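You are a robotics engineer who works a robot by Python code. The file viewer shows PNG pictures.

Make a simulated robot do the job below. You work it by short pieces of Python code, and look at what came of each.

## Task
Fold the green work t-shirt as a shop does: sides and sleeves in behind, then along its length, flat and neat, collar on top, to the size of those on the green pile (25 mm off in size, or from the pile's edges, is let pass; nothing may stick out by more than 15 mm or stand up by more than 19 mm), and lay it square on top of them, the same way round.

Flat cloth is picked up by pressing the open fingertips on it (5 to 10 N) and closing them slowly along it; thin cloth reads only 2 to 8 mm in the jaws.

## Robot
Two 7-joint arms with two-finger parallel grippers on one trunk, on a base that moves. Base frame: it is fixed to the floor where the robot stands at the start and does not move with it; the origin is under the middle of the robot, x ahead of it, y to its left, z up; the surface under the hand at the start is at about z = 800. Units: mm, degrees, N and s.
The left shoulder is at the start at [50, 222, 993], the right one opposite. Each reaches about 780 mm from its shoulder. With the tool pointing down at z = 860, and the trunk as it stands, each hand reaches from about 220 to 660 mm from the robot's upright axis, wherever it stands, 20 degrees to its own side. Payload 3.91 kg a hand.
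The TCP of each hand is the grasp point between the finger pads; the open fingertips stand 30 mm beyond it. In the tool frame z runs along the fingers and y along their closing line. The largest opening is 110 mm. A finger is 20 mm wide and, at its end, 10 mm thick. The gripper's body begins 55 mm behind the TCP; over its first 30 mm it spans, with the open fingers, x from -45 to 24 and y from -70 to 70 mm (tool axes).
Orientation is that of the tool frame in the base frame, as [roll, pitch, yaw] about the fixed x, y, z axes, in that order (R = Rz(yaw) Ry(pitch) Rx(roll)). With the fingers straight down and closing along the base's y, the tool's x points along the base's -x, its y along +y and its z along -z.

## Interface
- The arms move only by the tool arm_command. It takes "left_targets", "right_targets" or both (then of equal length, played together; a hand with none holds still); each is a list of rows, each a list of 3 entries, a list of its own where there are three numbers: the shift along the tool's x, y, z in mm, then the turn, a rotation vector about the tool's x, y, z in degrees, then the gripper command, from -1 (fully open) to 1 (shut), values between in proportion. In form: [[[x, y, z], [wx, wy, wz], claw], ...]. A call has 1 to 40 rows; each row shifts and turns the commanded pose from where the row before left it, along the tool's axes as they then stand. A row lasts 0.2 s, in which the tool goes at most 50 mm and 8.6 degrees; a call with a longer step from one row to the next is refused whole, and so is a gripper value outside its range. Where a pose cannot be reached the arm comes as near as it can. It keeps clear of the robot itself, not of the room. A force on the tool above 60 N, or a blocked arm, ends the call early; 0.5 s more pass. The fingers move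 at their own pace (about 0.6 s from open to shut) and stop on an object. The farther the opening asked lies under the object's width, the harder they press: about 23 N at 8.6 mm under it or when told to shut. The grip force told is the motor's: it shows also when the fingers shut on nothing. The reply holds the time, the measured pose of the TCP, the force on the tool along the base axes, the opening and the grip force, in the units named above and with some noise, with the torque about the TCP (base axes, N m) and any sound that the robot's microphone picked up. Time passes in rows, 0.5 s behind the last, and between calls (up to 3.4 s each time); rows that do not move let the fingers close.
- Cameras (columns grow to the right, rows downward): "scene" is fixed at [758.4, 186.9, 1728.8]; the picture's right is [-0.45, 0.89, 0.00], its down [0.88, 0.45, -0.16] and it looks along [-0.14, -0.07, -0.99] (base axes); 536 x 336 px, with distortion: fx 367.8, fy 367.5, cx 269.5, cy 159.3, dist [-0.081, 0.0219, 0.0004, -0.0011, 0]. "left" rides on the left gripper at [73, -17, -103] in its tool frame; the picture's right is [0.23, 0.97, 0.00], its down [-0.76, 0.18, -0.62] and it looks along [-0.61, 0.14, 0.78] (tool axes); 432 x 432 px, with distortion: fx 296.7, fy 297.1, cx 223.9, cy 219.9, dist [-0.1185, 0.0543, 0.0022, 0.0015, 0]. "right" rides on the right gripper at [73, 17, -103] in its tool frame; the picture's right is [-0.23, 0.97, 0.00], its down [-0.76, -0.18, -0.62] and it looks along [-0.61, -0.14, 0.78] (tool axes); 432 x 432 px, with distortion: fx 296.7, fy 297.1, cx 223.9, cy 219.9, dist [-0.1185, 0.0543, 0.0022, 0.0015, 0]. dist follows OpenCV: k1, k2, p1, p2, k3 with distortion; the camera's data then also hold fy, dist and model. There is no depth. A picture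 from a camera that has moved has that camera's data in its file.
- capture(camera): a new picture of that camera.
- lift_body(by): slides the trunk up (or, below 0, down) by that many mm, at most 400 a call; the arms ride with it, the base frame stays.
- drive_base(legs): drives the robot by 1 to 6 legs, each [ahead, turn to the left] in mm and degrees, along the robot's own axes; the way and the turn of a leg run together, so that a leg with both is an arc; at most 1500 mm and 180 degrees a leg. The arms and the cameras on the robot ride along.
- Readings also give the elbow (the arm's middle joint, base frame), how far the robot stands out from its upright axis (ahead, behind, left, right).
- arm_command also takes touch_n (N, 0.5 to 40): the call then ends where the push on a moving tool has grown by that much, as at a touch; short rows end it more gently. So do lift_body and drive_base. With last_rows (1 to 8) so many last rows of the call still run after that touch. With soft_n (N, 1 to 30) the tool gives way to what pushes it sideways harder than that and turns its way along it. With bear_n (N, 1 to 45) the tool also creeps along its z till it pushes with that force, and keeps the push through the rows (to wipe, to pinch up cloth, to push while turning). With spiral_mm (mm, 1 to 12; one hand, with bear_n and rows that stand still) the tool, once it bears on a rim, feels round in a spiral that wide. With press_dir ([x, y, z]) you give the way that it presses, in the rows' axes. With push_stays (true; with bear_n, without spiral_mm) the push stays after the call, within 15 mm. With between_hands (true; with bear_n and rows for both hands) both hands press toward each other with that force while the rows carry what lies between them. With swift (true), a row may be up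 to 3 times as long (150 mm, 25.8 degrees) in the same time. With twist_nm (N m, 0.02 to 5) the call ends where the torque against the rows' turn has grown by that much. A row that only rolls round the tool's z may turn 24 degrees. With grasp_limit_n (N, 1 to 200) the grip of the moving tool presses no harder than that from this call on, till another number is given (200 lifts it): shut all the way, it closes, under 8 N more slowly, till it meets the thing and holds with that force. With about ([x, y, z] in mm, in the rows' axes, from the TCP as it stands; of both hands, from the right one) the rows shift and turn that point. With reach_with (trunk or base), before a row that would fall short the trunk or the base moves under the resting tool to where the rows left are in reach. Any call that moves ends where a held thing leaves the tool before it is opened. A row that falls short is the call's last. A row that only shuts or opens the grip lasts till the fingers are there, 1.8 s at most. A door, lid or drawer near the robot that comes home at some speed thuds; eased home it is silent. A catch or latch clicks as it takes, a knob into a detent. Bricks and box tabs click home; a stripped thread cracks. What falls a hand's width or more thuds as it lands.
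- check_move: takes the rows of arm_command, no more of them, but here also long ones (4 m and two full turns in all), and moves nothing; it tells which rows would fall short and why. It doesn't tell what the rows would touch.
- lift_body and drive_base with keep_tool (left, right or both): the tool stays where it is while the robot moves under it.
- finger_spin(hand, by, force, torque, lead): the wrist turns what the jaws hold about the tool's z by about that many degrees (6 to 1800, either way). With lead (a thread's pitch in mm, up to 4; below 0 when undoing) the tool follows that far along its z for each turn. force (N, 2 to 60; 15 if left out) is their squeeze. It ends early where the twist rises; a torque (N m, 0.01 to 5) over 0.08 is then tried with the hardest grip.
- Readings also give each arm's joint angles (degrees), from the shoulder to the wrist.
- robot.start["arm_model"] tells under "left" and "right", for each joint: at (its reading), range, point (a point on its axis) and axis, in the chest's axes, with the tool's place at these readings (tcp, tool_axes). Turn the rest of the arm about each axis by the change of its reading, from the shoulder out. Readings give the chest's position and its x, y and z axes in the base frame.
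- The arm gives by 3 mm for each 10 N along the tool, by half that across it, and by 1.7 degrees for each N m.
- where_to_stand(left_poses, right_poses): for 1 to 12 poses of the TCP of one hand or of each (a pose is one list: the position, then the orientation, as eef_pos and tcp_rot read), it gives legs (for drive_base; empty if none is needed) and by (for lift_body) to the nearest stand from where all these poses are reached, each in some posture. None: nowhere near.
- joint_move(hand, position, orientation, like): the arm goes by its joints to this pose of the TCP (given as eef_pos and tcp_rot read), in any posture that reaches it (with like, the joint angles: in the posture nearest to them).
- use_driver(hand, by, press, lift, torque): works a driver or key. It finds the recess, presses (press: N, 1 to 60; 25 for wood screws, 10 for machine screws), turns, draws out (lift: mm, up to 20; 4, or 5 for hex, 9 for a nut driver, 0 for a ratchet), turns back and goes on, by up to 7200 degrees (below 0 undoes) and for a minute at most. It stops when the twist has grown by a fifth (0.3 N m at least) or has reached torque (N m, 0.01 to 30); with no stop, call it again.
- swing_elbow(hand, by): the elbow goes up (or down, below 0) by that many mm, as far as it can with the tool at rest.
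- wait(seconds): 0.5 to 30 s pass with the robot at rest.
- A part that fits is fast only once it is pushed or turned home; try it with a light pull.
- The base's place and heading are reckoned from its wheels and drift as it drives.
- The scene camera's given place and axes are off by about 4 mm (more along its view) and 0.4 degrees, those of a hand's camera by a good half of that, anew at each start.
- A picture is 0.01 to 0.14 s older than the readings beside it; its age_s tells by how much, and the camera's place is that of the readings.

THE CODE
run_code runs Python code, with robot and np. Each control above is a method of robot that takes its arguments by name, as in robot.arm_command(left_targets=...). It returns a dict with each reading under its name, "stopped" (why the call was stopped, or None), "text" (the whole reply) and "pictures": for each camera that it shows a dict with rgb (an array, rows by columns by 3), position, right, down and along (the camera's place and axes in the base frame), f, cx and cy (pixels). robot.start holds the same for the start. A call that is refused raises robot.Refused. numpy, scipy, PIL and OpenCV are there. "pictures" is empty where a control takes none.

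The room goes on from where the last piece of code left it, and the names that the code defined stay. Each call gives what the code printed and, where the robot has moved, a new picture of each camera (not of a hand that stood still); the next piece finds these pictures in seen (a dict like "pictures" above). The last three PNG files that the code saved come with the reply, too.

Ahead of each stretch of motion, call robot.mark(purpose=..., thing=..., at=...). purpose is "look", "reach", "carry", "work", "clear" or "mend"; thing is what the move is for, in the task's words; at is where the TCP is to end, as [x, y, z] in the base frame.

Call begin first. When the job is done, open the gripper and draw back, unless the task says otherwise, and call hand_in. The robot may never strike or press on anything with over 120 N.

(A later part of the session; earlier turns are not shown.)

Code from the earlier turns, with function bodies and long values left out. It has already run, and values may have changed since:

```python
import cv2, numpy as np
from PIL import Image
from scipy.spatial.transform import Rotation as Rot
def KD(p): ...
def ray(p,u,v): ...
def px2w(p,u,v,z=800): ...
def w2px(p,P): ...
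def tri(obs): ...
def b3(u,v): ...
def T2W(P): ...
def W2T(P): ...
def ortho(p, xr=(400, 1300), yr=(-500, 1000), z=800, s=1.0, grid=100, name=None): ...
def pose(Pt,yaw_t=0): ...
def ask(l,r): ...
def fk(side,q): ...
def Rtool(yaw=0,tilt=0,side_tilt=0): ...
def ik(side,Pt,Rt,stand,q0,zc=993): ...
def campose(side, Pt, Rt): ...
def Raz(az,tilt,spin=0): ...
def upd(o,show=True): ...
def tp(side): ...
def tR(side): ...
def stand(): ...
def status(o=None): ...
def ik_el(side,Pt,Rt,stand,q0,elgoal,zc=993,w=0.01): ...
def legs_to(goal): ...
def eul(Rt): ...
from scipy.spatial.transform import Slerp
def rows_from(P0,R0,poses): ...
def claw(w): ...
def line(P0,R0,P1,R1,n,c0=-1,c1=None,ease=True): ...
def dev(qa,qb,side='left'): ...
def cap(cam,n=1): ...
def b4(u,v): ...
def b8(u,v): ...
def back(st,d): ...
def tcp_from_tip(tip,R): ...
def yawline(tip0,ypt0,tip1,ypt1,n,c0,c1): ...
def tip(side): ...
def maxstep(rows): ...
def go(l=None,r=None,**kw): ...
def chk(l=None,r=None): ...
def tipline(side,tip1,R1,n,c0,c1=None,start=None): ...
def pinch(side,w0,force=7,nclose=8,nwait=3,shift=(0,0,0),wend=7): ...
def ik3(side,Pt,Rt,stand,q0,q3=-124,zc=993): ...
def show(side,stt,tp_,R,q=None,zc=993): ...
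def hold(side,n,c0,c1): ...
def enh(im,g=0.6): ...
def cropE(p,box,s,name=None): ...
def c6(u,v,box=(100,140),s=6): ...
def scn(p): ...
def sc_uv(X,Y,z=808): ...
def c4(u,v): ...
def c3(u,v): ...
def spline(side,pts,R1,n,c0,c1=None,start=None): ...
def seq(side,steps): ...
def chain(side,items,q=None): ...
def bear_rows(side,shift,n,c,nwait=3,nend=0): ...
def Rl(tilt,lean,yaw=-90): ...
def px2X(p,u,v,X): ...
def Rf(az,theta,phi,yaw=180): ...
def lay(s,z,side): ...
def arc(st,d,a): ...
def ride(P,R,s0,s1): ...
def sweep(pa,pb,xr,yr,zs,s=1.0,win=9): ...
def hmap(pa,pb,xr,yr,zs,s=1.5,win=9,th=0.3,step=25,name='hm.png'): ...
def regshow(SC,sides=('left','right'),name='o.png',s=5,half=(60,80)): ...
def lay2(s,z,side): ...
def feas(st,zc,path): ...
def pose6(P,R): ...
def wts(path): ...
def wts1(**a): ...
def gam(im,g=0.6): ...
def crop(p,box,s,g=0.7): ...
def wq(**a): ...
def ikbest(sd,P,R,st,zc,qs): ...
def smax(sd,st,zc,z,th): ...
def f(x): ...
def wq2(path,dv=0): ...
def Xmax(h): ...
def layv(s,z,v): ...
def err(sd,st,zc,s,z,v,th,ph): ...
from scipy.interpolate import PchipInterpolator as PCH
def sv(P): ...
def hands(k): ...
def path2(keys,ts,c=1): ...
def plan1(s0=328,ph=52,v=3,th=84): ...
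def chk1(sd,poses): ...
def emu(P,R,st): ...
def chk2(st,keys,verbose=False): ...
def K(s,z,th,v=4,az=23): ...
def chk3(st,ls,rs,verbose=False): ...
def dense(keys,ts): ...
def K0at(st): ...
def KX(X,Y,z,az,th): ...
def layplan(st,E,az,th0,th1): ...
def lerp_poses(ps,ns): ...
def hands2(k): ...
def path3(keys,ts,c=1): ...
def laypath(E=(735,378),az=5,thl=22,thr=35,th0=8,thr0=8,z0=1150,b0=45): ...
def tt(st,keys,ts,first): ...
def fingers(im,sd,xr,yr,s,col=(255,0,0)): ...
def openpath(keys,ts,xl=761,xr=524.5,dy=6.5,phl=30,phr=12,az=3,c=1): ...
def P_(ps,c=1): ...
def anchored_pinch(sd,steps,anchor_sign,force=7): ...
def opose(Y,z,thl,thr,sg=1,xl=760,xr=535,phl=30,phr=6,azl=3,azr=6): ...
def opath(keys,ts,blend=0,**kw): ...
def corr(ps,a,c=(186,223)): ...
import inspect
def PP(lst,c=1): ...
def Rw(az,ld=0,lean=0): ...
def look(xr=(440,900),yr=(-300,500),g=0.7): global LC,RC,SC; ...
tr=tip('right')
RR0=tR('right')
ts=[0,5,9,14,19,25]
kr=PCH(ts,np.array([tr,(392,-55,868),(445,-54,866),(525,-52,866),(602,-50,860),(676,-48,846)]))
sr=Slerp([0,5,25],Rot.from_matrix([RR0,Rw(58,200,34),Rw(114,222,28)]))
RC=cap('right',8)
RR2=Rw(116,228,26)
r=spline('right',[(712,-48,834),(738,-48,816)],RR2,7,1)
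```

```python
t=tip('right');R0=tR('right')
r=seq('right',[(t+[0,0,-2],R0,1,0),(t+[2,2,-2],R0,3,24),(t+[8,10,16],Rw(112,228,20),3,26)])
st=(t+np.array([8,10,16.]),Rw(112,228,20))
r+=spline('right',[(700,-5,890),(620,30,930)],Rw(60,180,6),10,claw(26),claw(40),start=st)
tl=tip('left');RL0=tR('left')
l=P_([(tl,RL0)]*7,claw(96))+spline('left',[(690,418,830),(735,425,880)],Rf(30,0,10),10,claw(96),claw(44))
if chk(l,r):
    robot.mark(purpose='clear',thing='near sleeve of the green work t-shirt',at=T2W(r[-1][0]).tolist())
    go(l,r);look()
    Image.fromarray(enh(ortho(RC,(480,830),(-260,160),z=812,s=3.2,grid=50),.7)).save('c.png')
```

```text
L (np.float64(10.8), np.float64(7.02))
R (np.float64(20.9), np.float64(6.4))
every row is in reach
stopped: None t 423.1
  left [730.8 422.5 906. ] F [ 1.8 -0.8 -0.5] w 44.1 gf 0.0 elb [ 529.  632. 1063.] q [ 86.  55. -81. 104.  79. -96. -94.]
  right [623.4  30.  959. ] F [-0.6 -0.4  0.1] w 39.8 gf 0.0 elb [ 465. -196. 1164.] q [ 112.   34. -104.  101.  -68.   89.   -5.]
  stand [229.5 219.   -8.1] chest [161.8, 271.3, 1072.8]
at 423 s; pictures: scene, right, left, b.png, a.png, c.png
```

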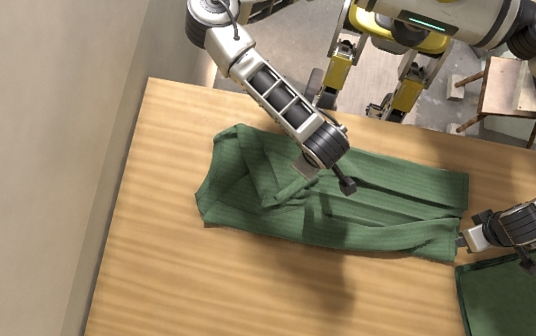

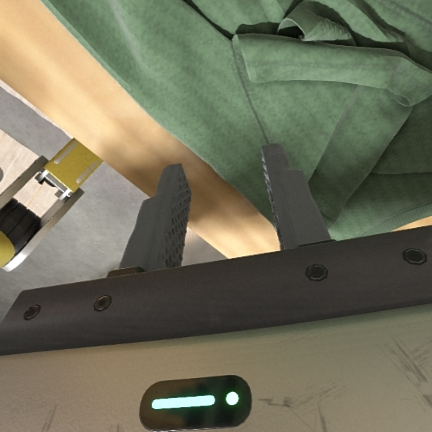

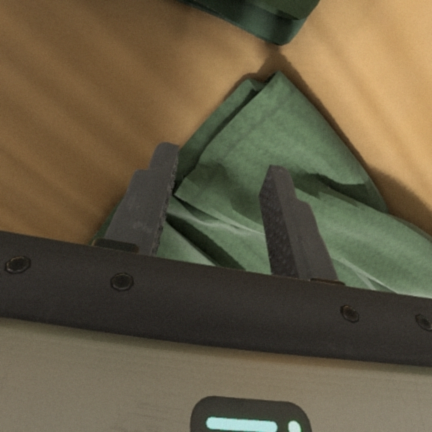

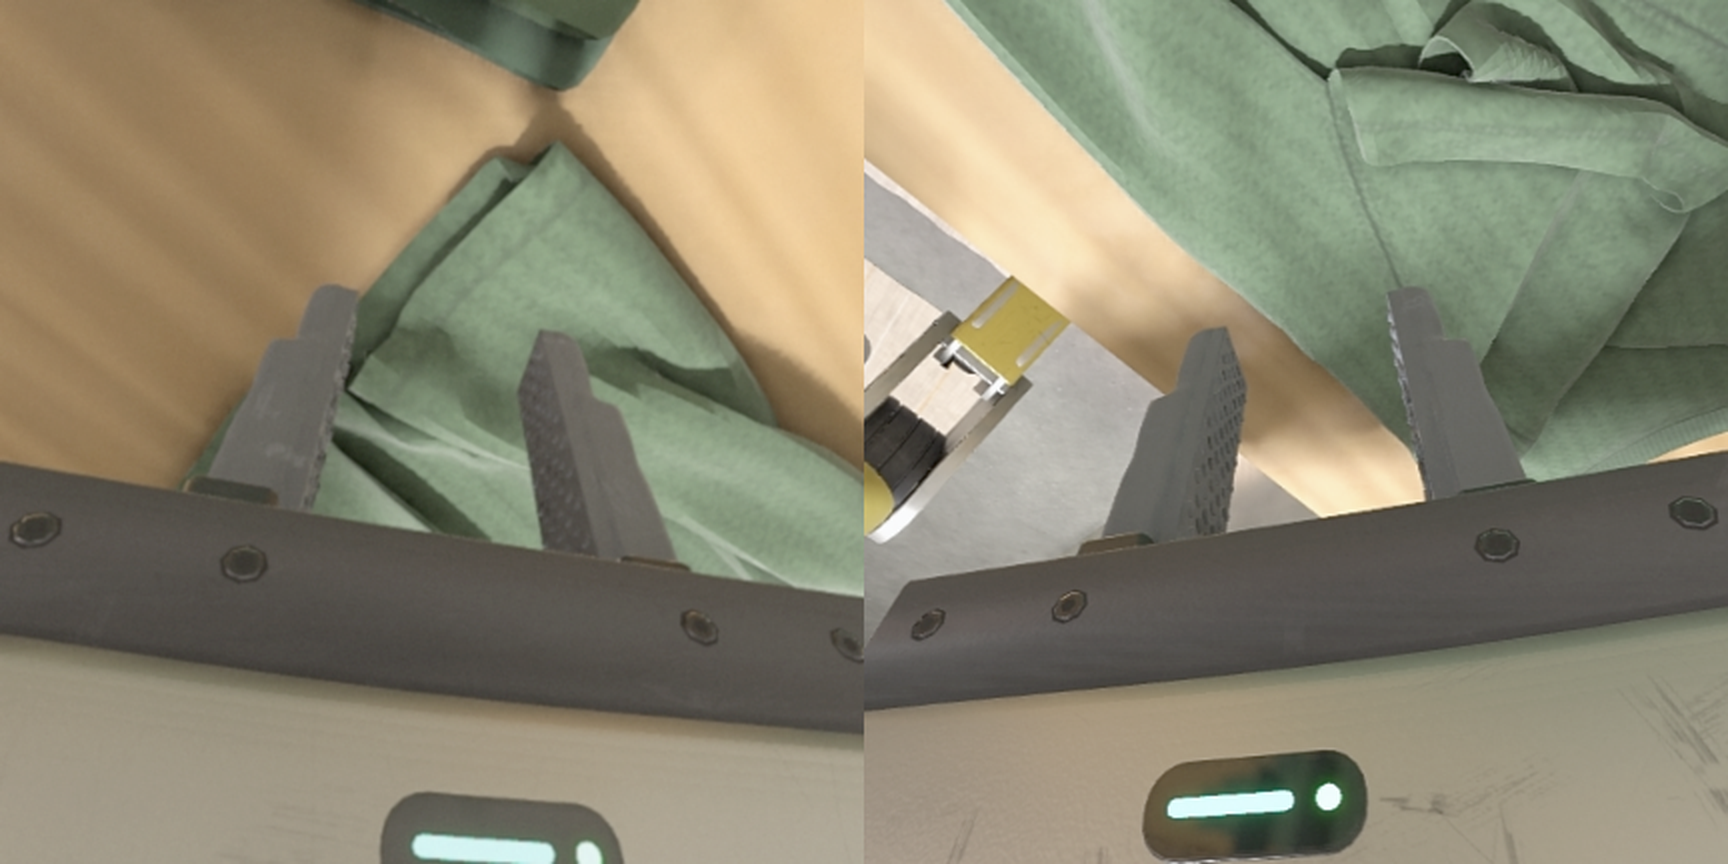

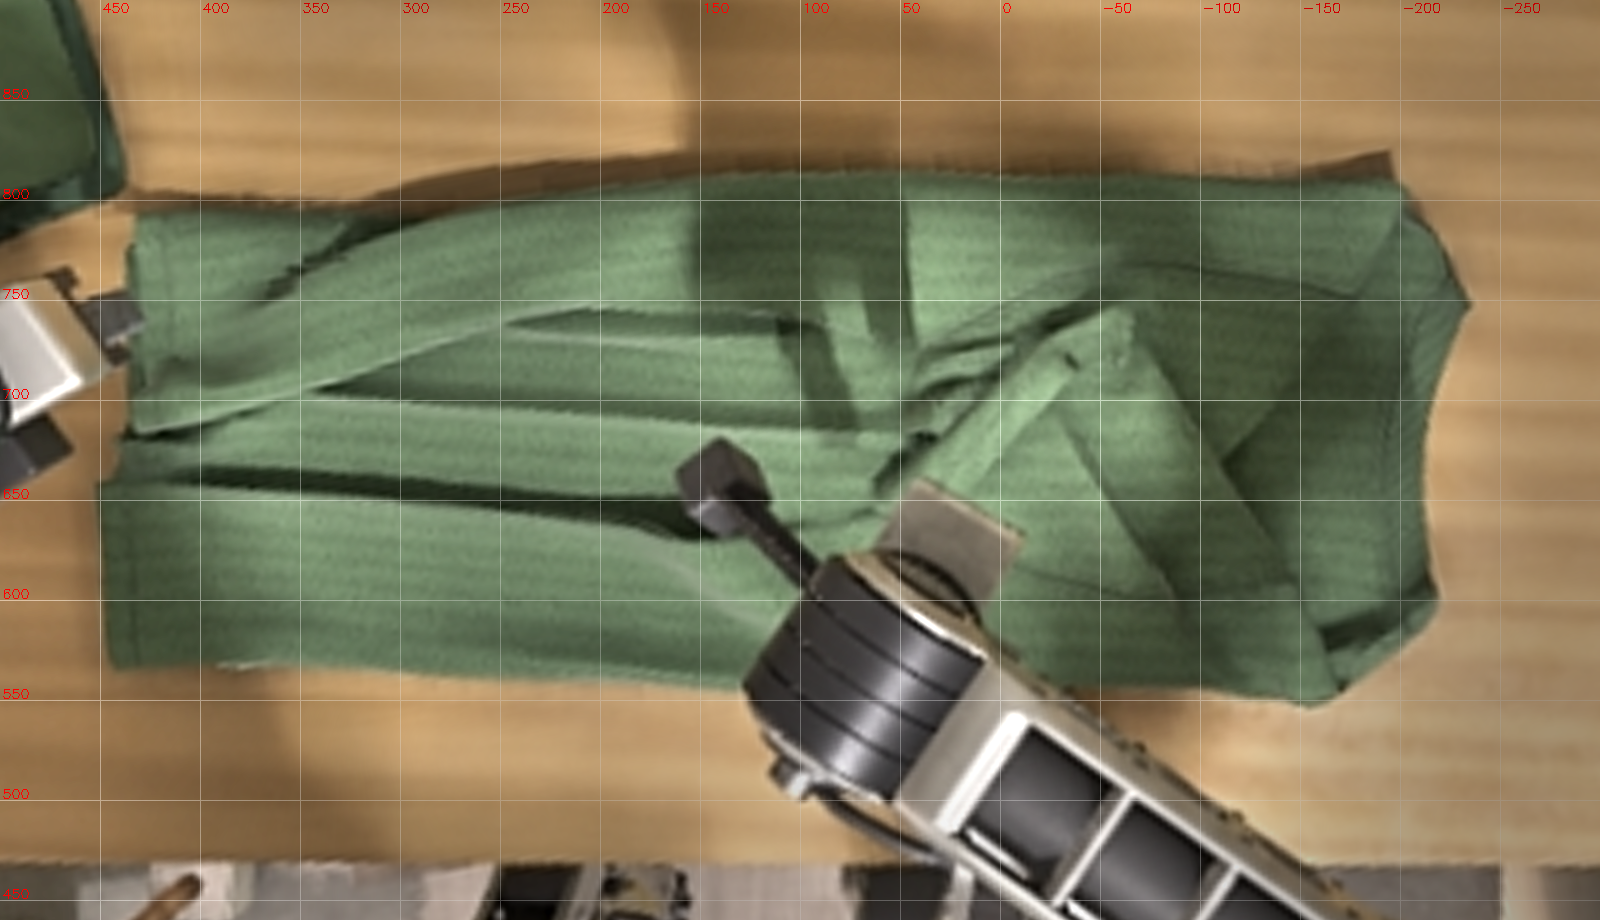

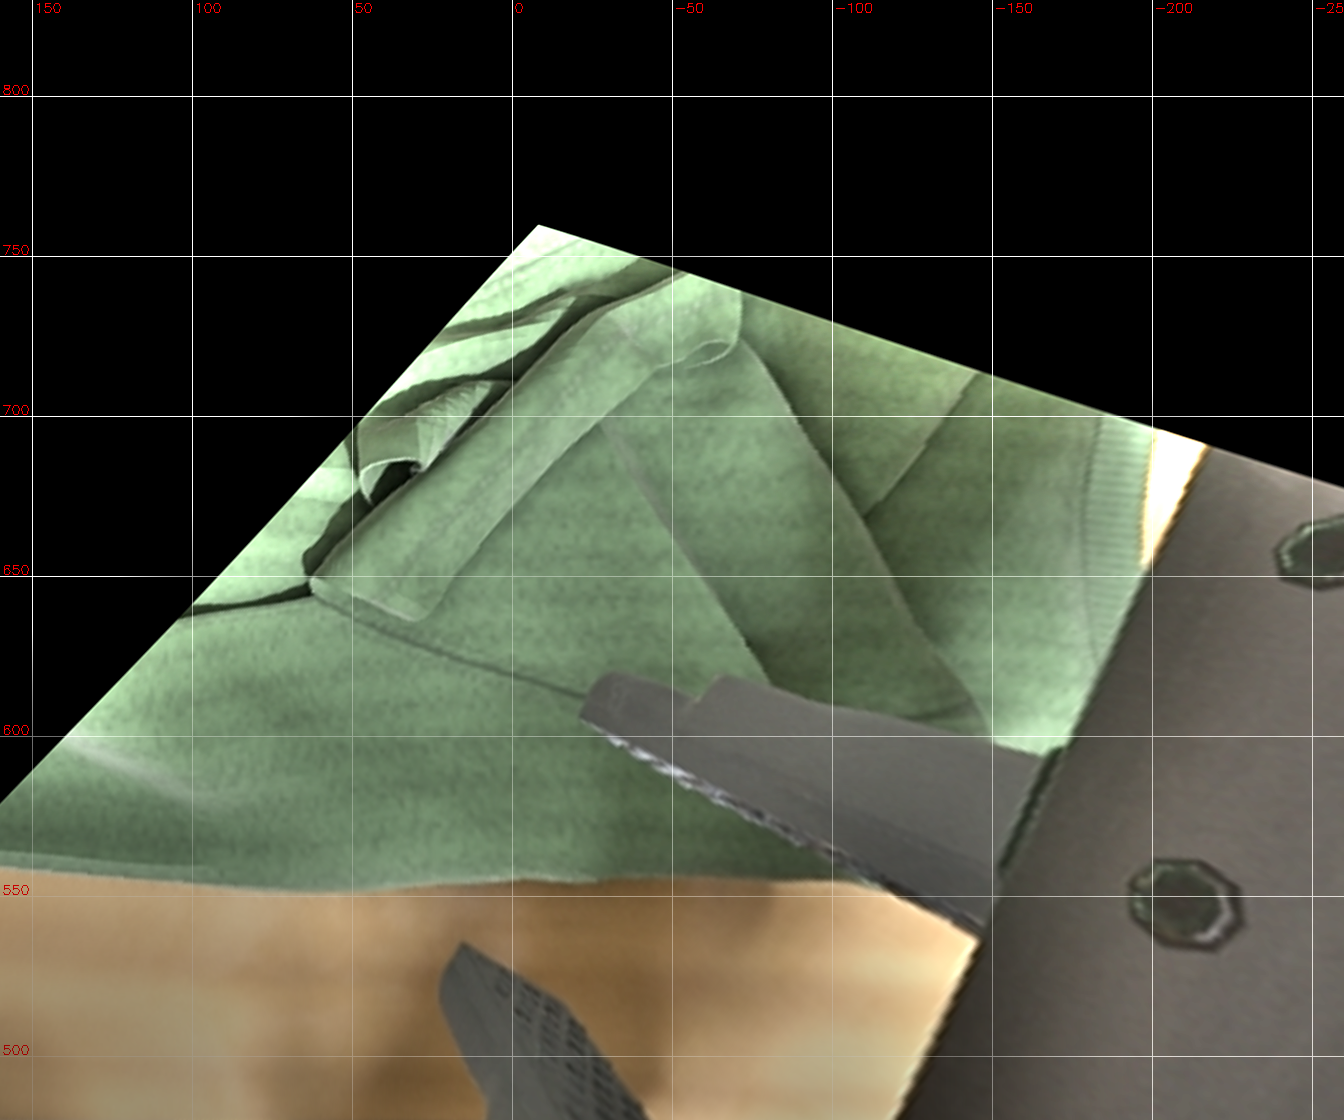

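```python
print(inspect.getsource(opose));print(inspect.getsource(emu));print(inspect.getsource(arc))
SC=cap('scene',16);RC=cap('right',8)
Z,C=hmap(scn(SC),RC,(540,770),(-200,130),np.arange(798,845,1.),s=1.6,win=13,th=0.3,step=20,name='a.png')
import linecache
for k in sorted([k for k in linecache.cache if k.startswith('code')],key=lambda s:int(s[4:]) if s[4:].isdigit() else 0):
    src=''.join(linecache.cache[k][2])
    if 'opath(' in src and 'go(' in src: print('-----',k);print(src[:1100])
```

```text
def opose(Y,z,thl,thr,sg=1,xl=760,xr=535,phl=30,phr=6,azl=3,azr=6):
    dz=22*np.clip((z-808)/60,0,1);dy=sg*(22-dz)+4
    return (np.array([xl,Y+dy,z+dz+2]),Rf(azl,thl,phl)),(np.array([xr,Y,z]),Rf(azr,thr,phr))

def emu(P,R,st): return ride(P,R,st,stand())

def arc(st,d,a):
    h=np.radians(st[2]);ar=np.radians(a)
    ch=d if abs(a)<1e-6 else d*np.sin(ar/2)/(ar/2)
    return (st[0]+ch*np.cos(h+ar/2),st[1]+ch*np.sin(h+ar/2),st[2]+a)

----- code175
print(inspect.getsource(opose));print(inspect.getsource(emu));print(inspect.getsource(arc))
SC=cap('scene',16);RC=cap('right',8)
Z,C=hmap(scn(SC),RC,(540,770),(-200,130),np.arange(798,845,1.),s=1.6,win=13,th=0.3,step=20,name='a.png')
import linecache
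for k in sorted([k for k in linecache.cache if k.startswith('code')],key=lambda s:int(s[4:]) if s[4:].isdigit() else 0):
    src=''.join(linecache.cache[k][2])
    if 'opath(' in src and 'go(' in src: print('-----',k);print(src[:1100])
at 423 s; pictures: a.png
```

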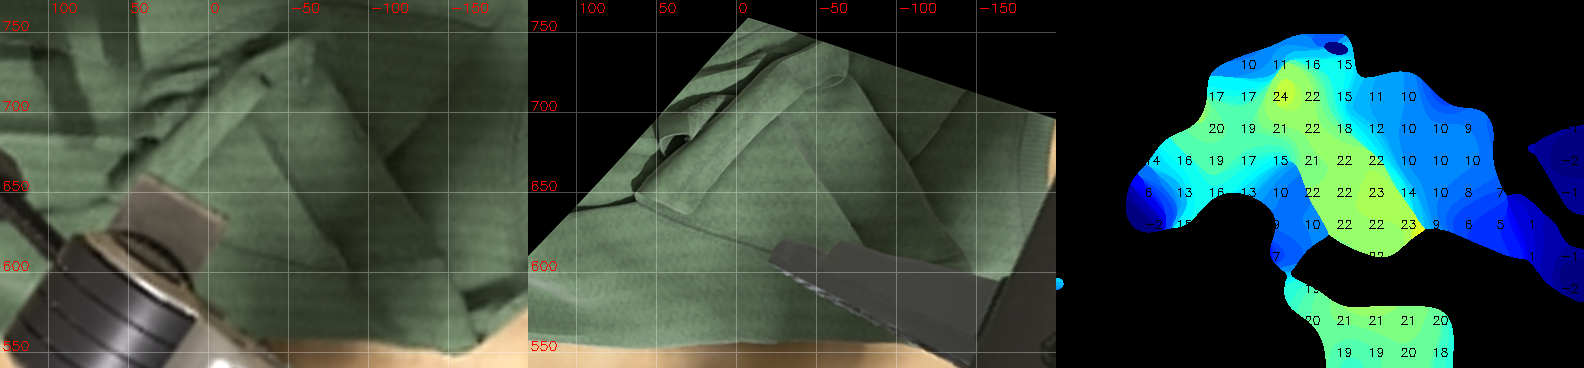

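```python
def two(Yl,zl,thl,Yr,zr,thr,xl=762,xr=603,phl=25,phr=6,azl=0,azr=0):
    return (np.array([xl,Yl,zl],float),Rf(azl,thl,phl)),(np.array([xr,Yr,zr],float),Rf(azr,thr,phr))
S=stand()
for h in (-8,0,6,12):
  for thr in (0,15):
    ps=[two(411,860,0,300,900,thr),two(411,808,0,424,806,thr),two(330,890,0,340,880,thr),two(250,965,-5,255,955,thr),two(180,1035,-10,182,1025,thr)]
    print(h,thr,chk3((S[0],S[1],h),[p[0] for p in ps],[p[1] for p in ps]))
```

```text
-8 0 {'l': ('3, 4, 5', 'the arm would meet the other arm', '107.0'), 'r': ('2, 3', 'joint 2 at its end (1 is at the sh', '67.0')}
-8 15 {'l': None, 'r': None}
0 0 {'l': ('2, 3', 'the arm would meet the other arm', '13.0'), 'r': ('2', 'the arm would meet the other arm', '58.0')}
0 15 {'l': None, 'r': None}
6 0 {'l': ('2, 3', 'the arm would meet the other arm', '13.0'), 'r': ('2', 'the arm would meet the other arm', '58.0')}
6 15 {'l': None, 'r': None}
12 0 {'l': None, 'r': ('2', 'the arm would meet the other arm', '50.0')}
12 15 {'l': None, 'r': None}
at 423 s; pictures: scene
```

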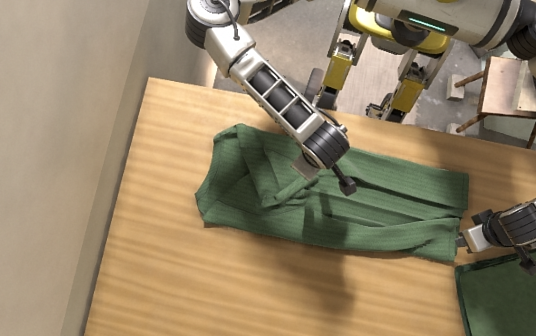

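```python
RL=Rf(0,0,20);RR=Rf(0,3,0)
l=spline('left',[(752,414,840),(759,411,813)],RL,12,claw(44),claw(31))
r=spline('right',[(595,-110,885),(584,-158,835)],RR,12,claw(40),claw(36))
if chk(l,r):
    robot.mark(purpose='reach',thing='hem of the green work t-shirt',at=T2W(l[-1][0]).tolist())
    go(l,r)
    LC=cap('left',4);RC=cap('right',4)
    a=enh(ortho(LC,(690,810),(360,470),z=806,s=6,grid=20),.8);b=enh(ortho(RC,(520,640),(-240,-100),z=810,s=6,grid=20),.8)
    Image.fromarray(np.hstack([a,b])).save('a.png')
```

```text
L (np.float64(6.8), np.float64(3.17))
R (np.float64(21.8), np.float64(6.0))
every row is in reach
stopped: None t 426.1
  left [748.6 411.4 840.7] F [ 1.9 -0.8 -1.5] w 28.9 gf 0.0 elb [ 515.  645. 1042.] q [  79.   59.  -87.  108.   65.  -76. -119.]
  right [ 583.9 -159.   864.8] F [0.2 0.  0.2] w 36.7 gf 0.0 elb [ 330. -297. 1105.] q [ 109.   68. -116.  109.  -84.   78.   30.]
  stand [229.5 219.   -8.1] chest [161.7, 271.3, 1072.9]
at 426 s; pictures: scene, right, left, a.png
```

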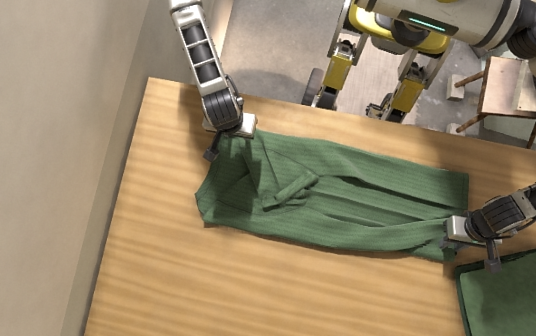

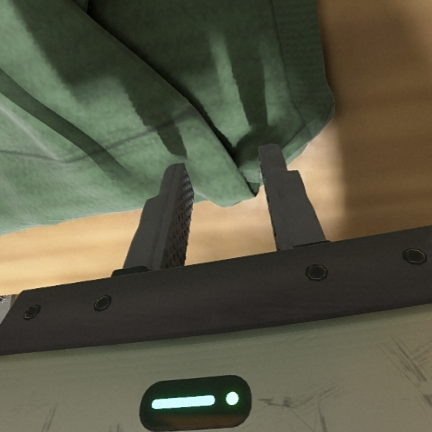

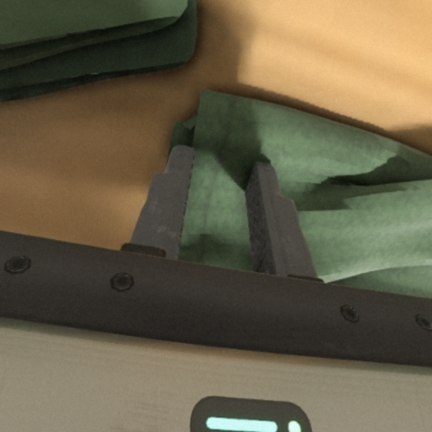

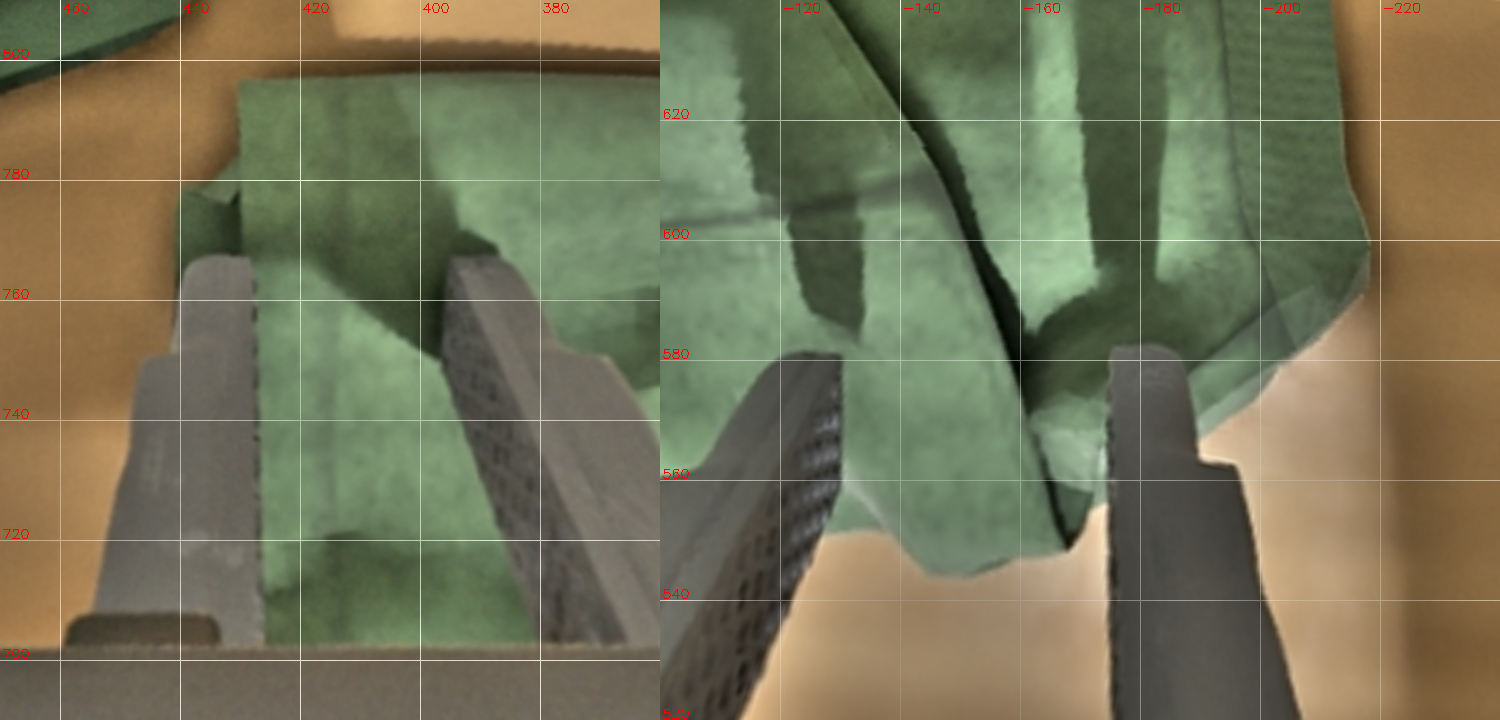

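```python
l=seq('left',[((759,406,810),Rf(0,0,20),3,34)]);r=seq('right',[((582,-157,809),RR,3,36)])
go(l,r)
pinch('left',34,force=8,nclose=7,nwait=3)
robot.mark(purpose='work',thing='near shoulder of the green work t-shirt',at=T2W(np.array([576,-183,834.])).tolist())
R=tR('right');d=R.T@np.array([0,0,-1.])
upd(robot.arm_command(right_targets=bear_rows('right',(-8,-26,0),6,claw(36),nwait=3,nend=1),bear_n=7,press_dir=d.round(4).tolist()))
t=tip('right');print(t.round(1))
tl=tip('left');RL=tR('left')
r=spline('right',[t+[0,2,25],(590,-110,890),(600,60,920)],Rf(15,5,8),12,claw(36),claw(34))
l=P_([(tl+[0,0,2],RL)]*12)
go(l,r);look()
```

```text
stopped: None t 427.3
  left [748.5 405.8 838.6] F [ 1.9 -0.2 -0.6] w 33.9 gf 0.0 elb [ 519.  642. 1040.] q [  79.   58.  -87.  108.   65.  -76. -118.]
  right [ 582.  -158.7  838.6] F [-0.6  1.3  0.4] w 35.9 gf 0.0 elb [ 331. -297. 1097.] q [ 105.   69. -117.  109.  -86.   74.   30.]
  stand [229.5 219.   -8.1] chest [161.7, 271.3, 1072.9]
stopped: None t 431.3
  left [749.5 405.4 835.4] F [1.5 2.  8. ] w 2.7 gf 23.2 elb [ 518.  642. 1038.] q [  78.   58.  -87.  108.   64.  -75. -118.]
  right [ 581.7 -158.9  839. ] F [-0.4  1.4  0.5] w 35.9 gf 0.1 elb [ 331. -297. 1097.] q [ 105.   69. -117.  109.  -86.   74.   30.]
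  stand [229.5 219.   -8.1] chest [161.1, 271.0, 1072.9]
[759.9 405.2 807.3]
stopped: None t 433.6
  left [749.2 405.3 835.4] F [2.5 2.5 8. ] w 2.7 gf 22.9 elb [ 518.  641. 1038.] q [  78.   58.  -87.  108.   64.  -75. -118.]
  right [ 575.2 -183.4  834.1] F [2.1 2.5 6.4] w 35.5 gf 0.0 elb [ 315. -302. 1092.] q [ 105.   72. -117.  108.  -87.   74.   26.]
  stand [229.5 219.   -8.1] chest [160.9, 271.4, 1072.9]
[ 575.4 -181.7  804.2]
stopped: None t 436.4
  left [749.  405.1 835.7] F [2.9 1.3 4.5] w 2.7 gf 23.1 elb [ 518.  642. 1039.] q [  78.   58.  -87.  108.   64.  -75. -118.]
  right [595.1  56.2 945.6] F [-0.4  0.8  1.6] w 32.8 gf 0.1 elb [ 442. -221. 1162.] q [ 113.   41. -104.  118.  -77.   75.   52.]
  stand [229.5 219.   -8.1] chest [161.4, 271.2, 1073.6]
at 436 s; pictures: scene, right, left, b.png, a.png
```

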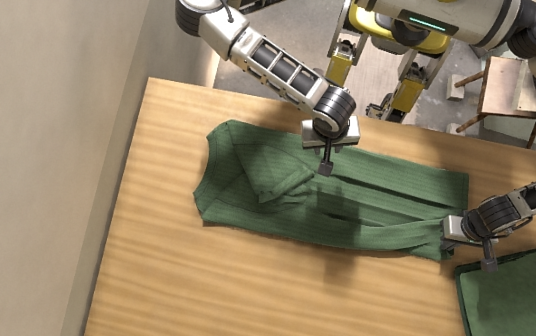

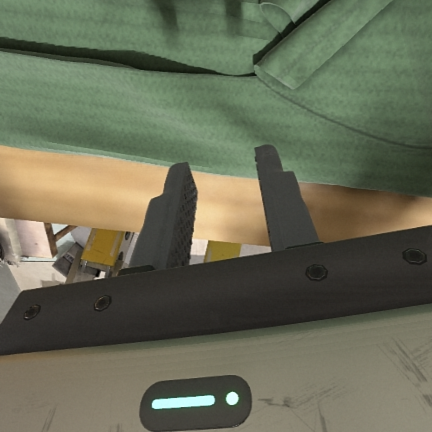

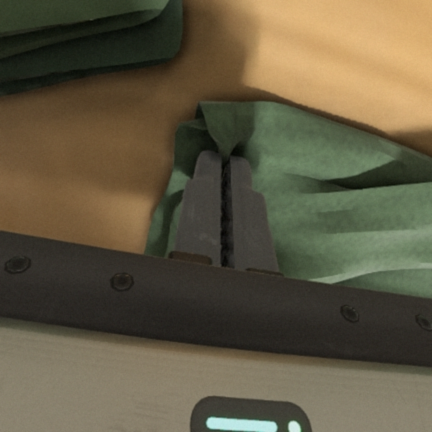

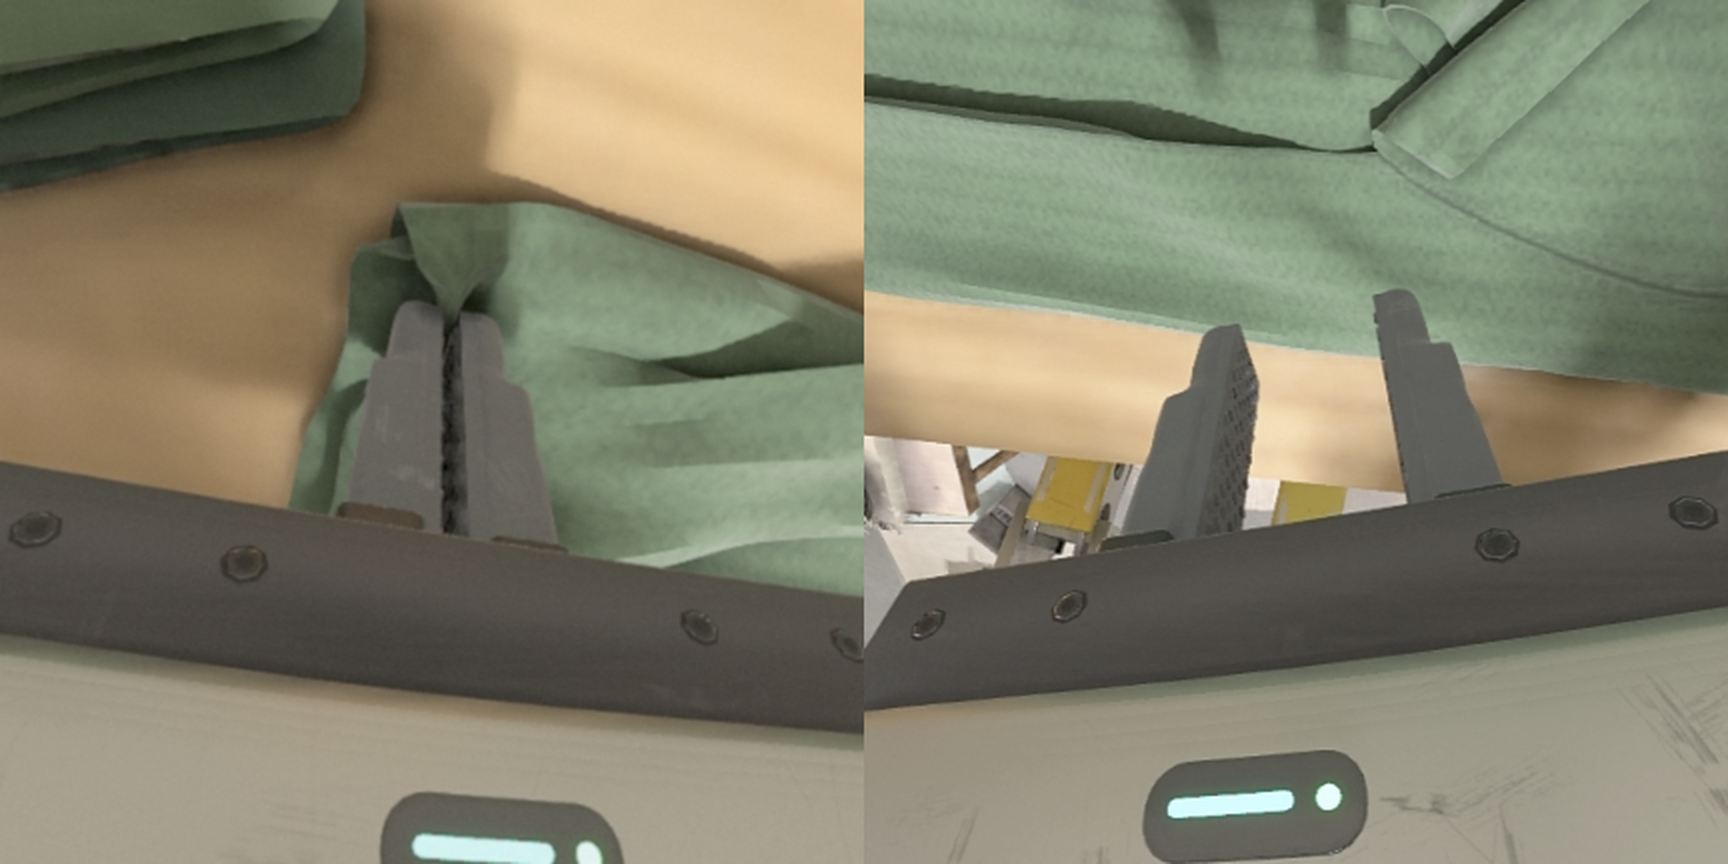

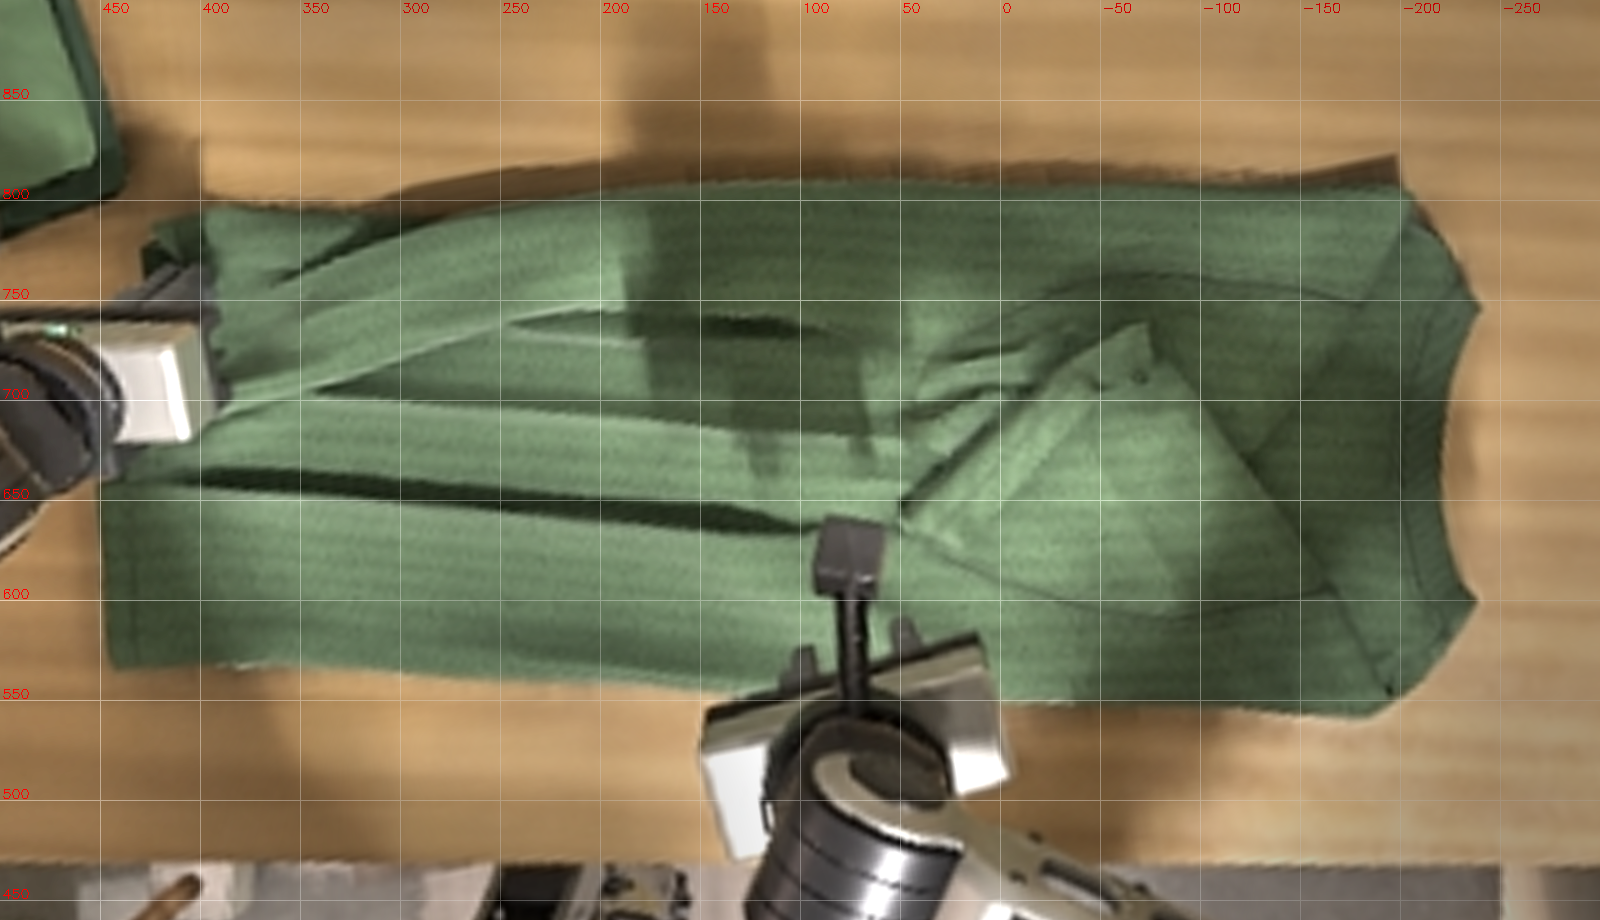

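```python
tl=tip('left');RL=tR('left')
l=spline('left',[tl+[0,-4,26]],Rf(0,-10,20),14,1)
for az,ph in((25,14),(32,18),(40,22)):
    RR=Rf(az,0,ph)
    r=spline('right',[(600,250,900),(604,405,845)],RR,14,claw(34))
    ok=chk(l+[l[-1]],r+P_([(np.array([604,420,806.]),RR)]));print(az,ph,ok)
    if ok: break
if ok:
    robot.mark(purpose='reach',thing='hem of the green work t-shirt',at=T2W(r[-1][0]).tolist())
    go(l,r);look()
```

```text
L (np.float64(2.2), np.float64(0.82))
R (np.float64(41.8), np.float64(1.07))
right hand would fall short: row 14, 15 (row 14: the arm would meet the other arm; short by 16.0 mm and 1.0 degrees; no clear posture reaches the last pose from here; it does with the tool turned by [15.0, -1.0, 3.0] degrees about the base axes; with reach_with the robot looks for a place from which the rows are in reach)
25 14 False
L (np.float64(2.2), np.float64(0.82))
R (np.float64(41.8), np.float64(1.71))
right hand would fall short: row 15 (row 15: joint 2 at its end (1 is at the shoulder); short by 23.0 mm and 0.0 degrees; no clear posture reaches the last pose from here; it does with the tool turned by [15.0, 0.0, 3.0] degrees about the base axes; with reach_with the robot looks for a place from which the rows are in reach)
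32 18 False
L (np.float64(2.2), np.float64(0.82))
R (np.float64(41.8), np.float64(2.44))
every row is in reach
40 22 True
stopped: None t 439.6
  left [749.  406.1 858. ] F [ 3.3  2.  -0.4] w 2.7 gf 23.1 elb [ 500.  658. 1044.] q [  78.   62.  -83.  108.   73.  -70. -122.]
  right [595.4 397.5 872.9] F [-0.8  1.6  1.7] w 32.8 gf 0.1 elb [ 528.   73. 1128.] q [ 103.  -21. -104.   82.  -95.   60.   60.]
  stand [229.5 219.   -8.1] chest [161.7, 271.4, 1073.4]
at 440 s; pictures: scene, right, left, b.png, a.png
```

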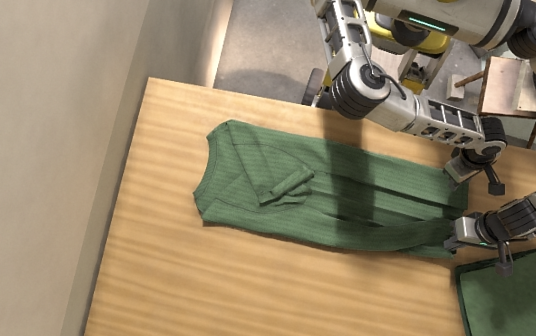

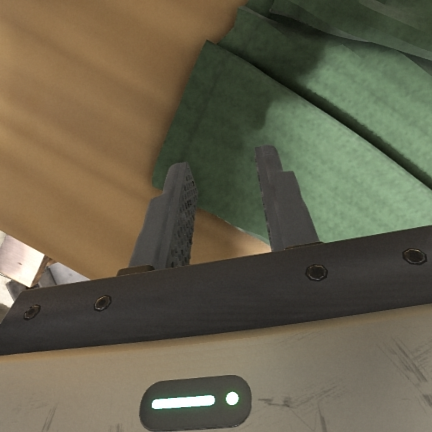

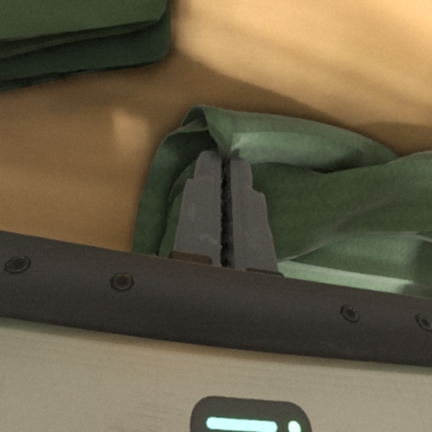

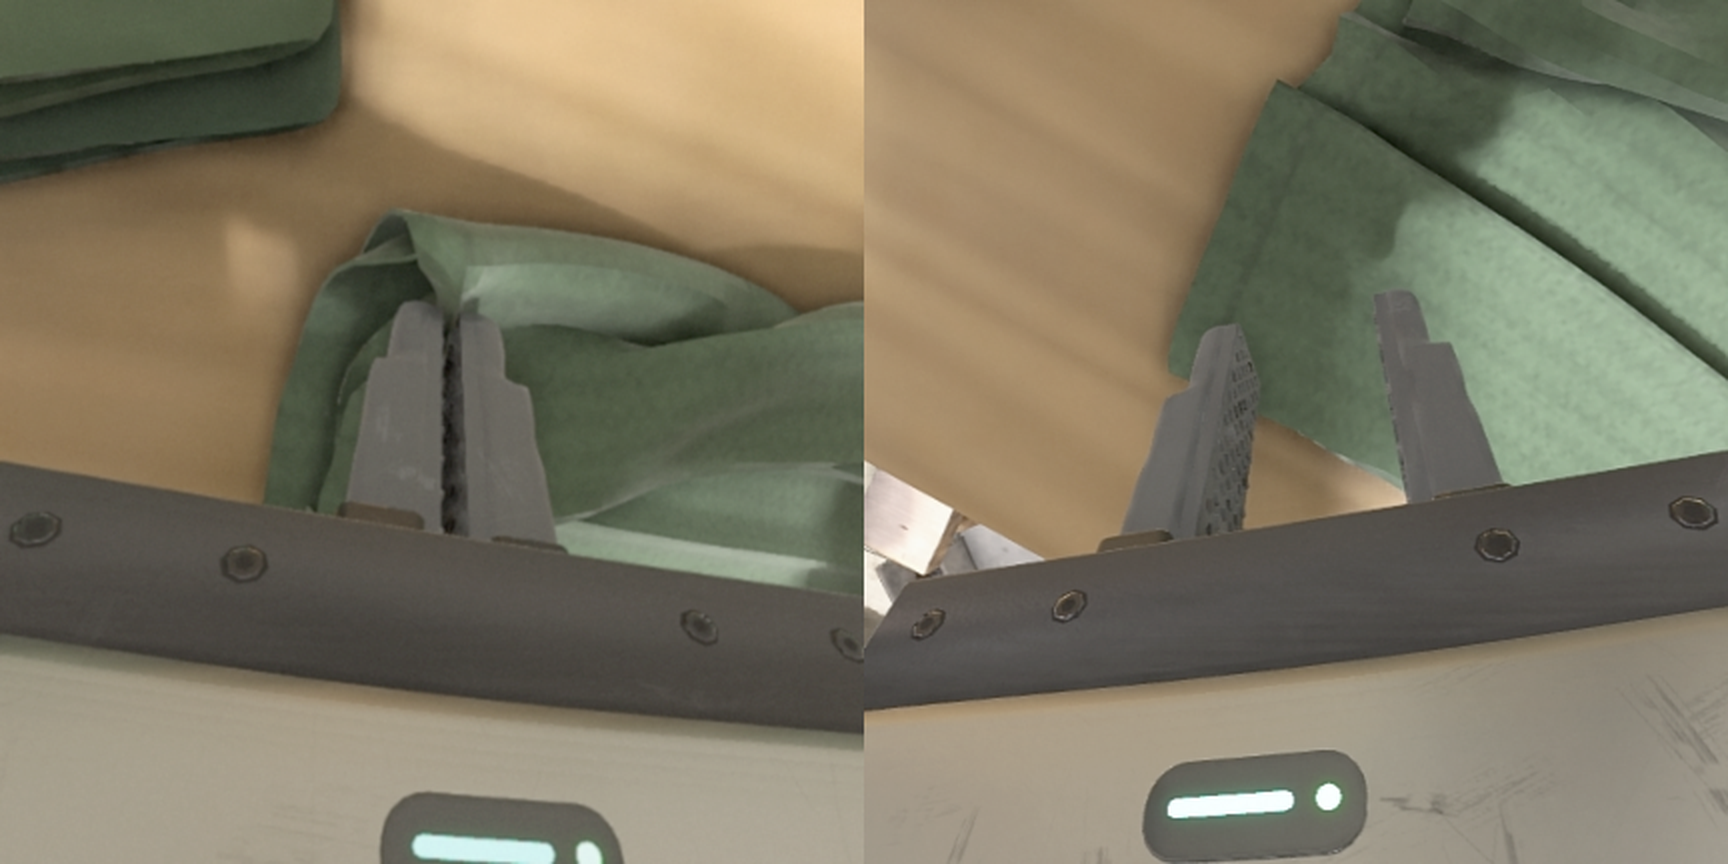

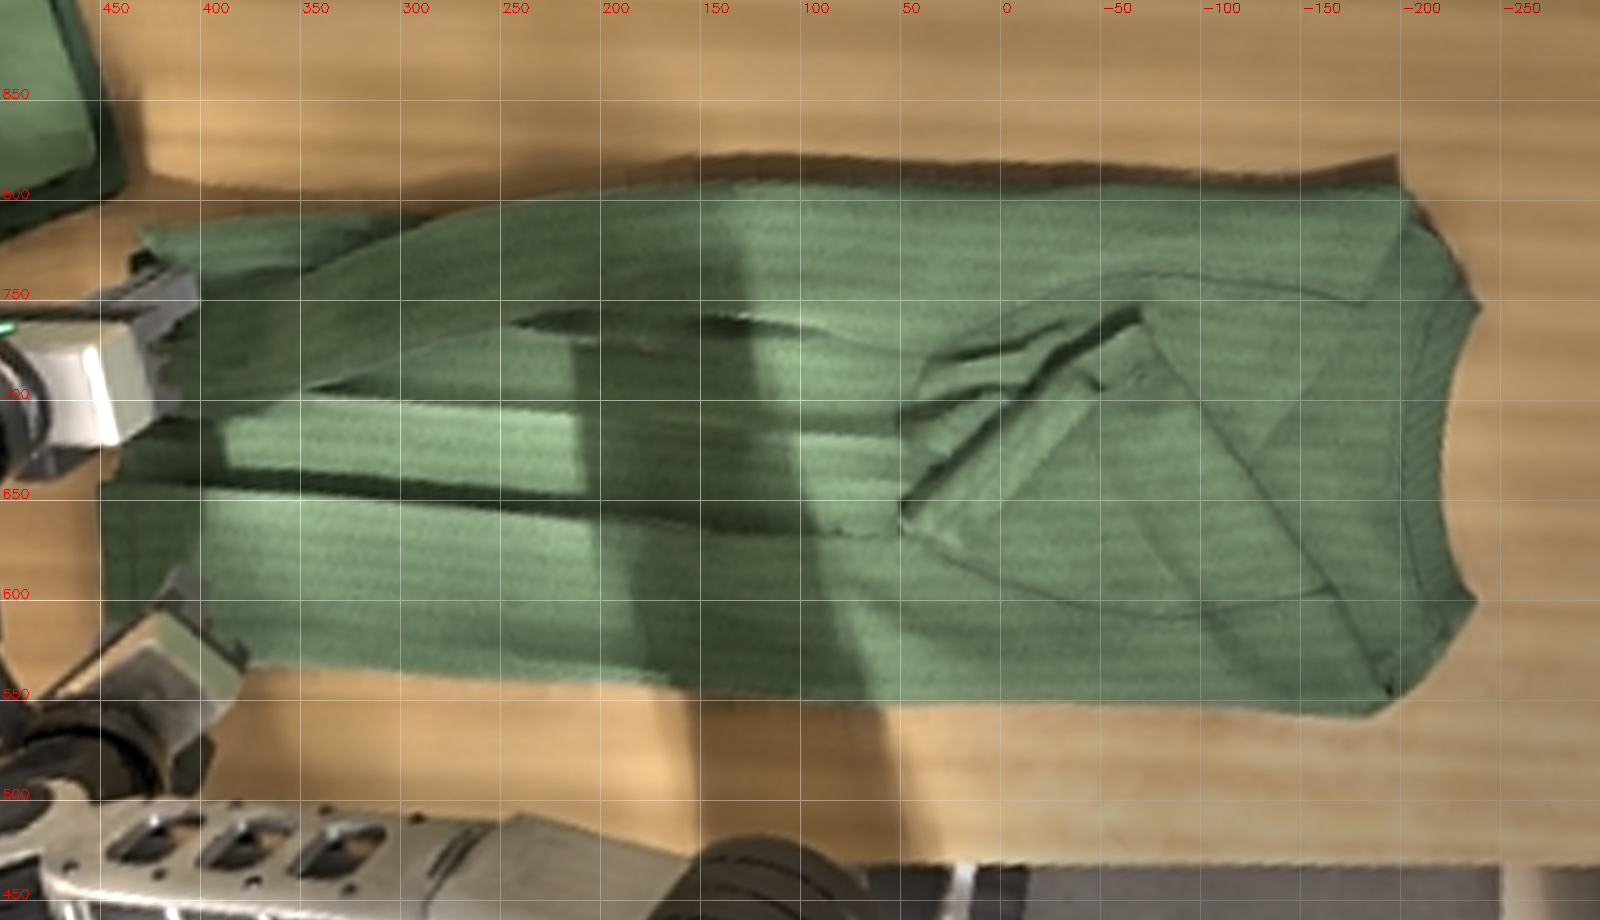

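```python
LC=cap('left',6);RC=cap('right',6)
a=enh(ortho(LC,(690,810),(360,470),z=803,s=6,grid=20),.7);b=enh(ortho(RC,(545,665),(360,480),z=806,s=6,grid=20),.6)
Image.fromarray(np.hstack([a,b])).save('a.png')
RL=Rf(0,-5,8)
for az,ph in((42,24),(46,26),(50,28),(55,30)):
    RR=Rf(az,-5,ph);n=np.array([-np.sin(np.radians(az)),np.cos(np.radians(az)),0]);u=np.array([n[1],-n[0],0])
    c=np.array([567,446,806.5])-n*22+u*10*np.cos(np.radians(ph))
    print(az,ph,c.round(1),chk(P_([(np.array([757,419,803.]),RL)]),P_([(c,RR)])))
```

```text
L (np.float64(30.0), np.float64(12.32))
R (np.float64(53.4), np.float64(6.02))
right hand would fall short: row 1 (row 1: joint 2 at its end (1 is at the shoulder); short by 18.0 mm and 2.0 degrees; no clear posture reaches the last pose from here; it does with the tool turned by [7.0, 12.0, 6.0] degrees about the base axes; with reach_with the robot looks for a place from which the rows are in reach)
42 24 [588.5 435.8 806.5] False
L (np.float64(30.0), np.float64(12.32))
R (np.float64(53.6), np.float64(9.15))
every row is in reach
46 26 [589.1 437.2 806.5] True
L (np.float64(30.0), np.float64(12.32))
R (np.float64(53.8), np.float64(13.13))
every row is in reach
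50 28 [589.5 438.6 806.5] True
L (np.float64(30.0), np.float64(12.32))
R (np.float64(54.0), np.float64(18.23))
every row is in reach
55 30 [590.  440.5 806.5] True
at 440 s; pictures: scene, a.png
```

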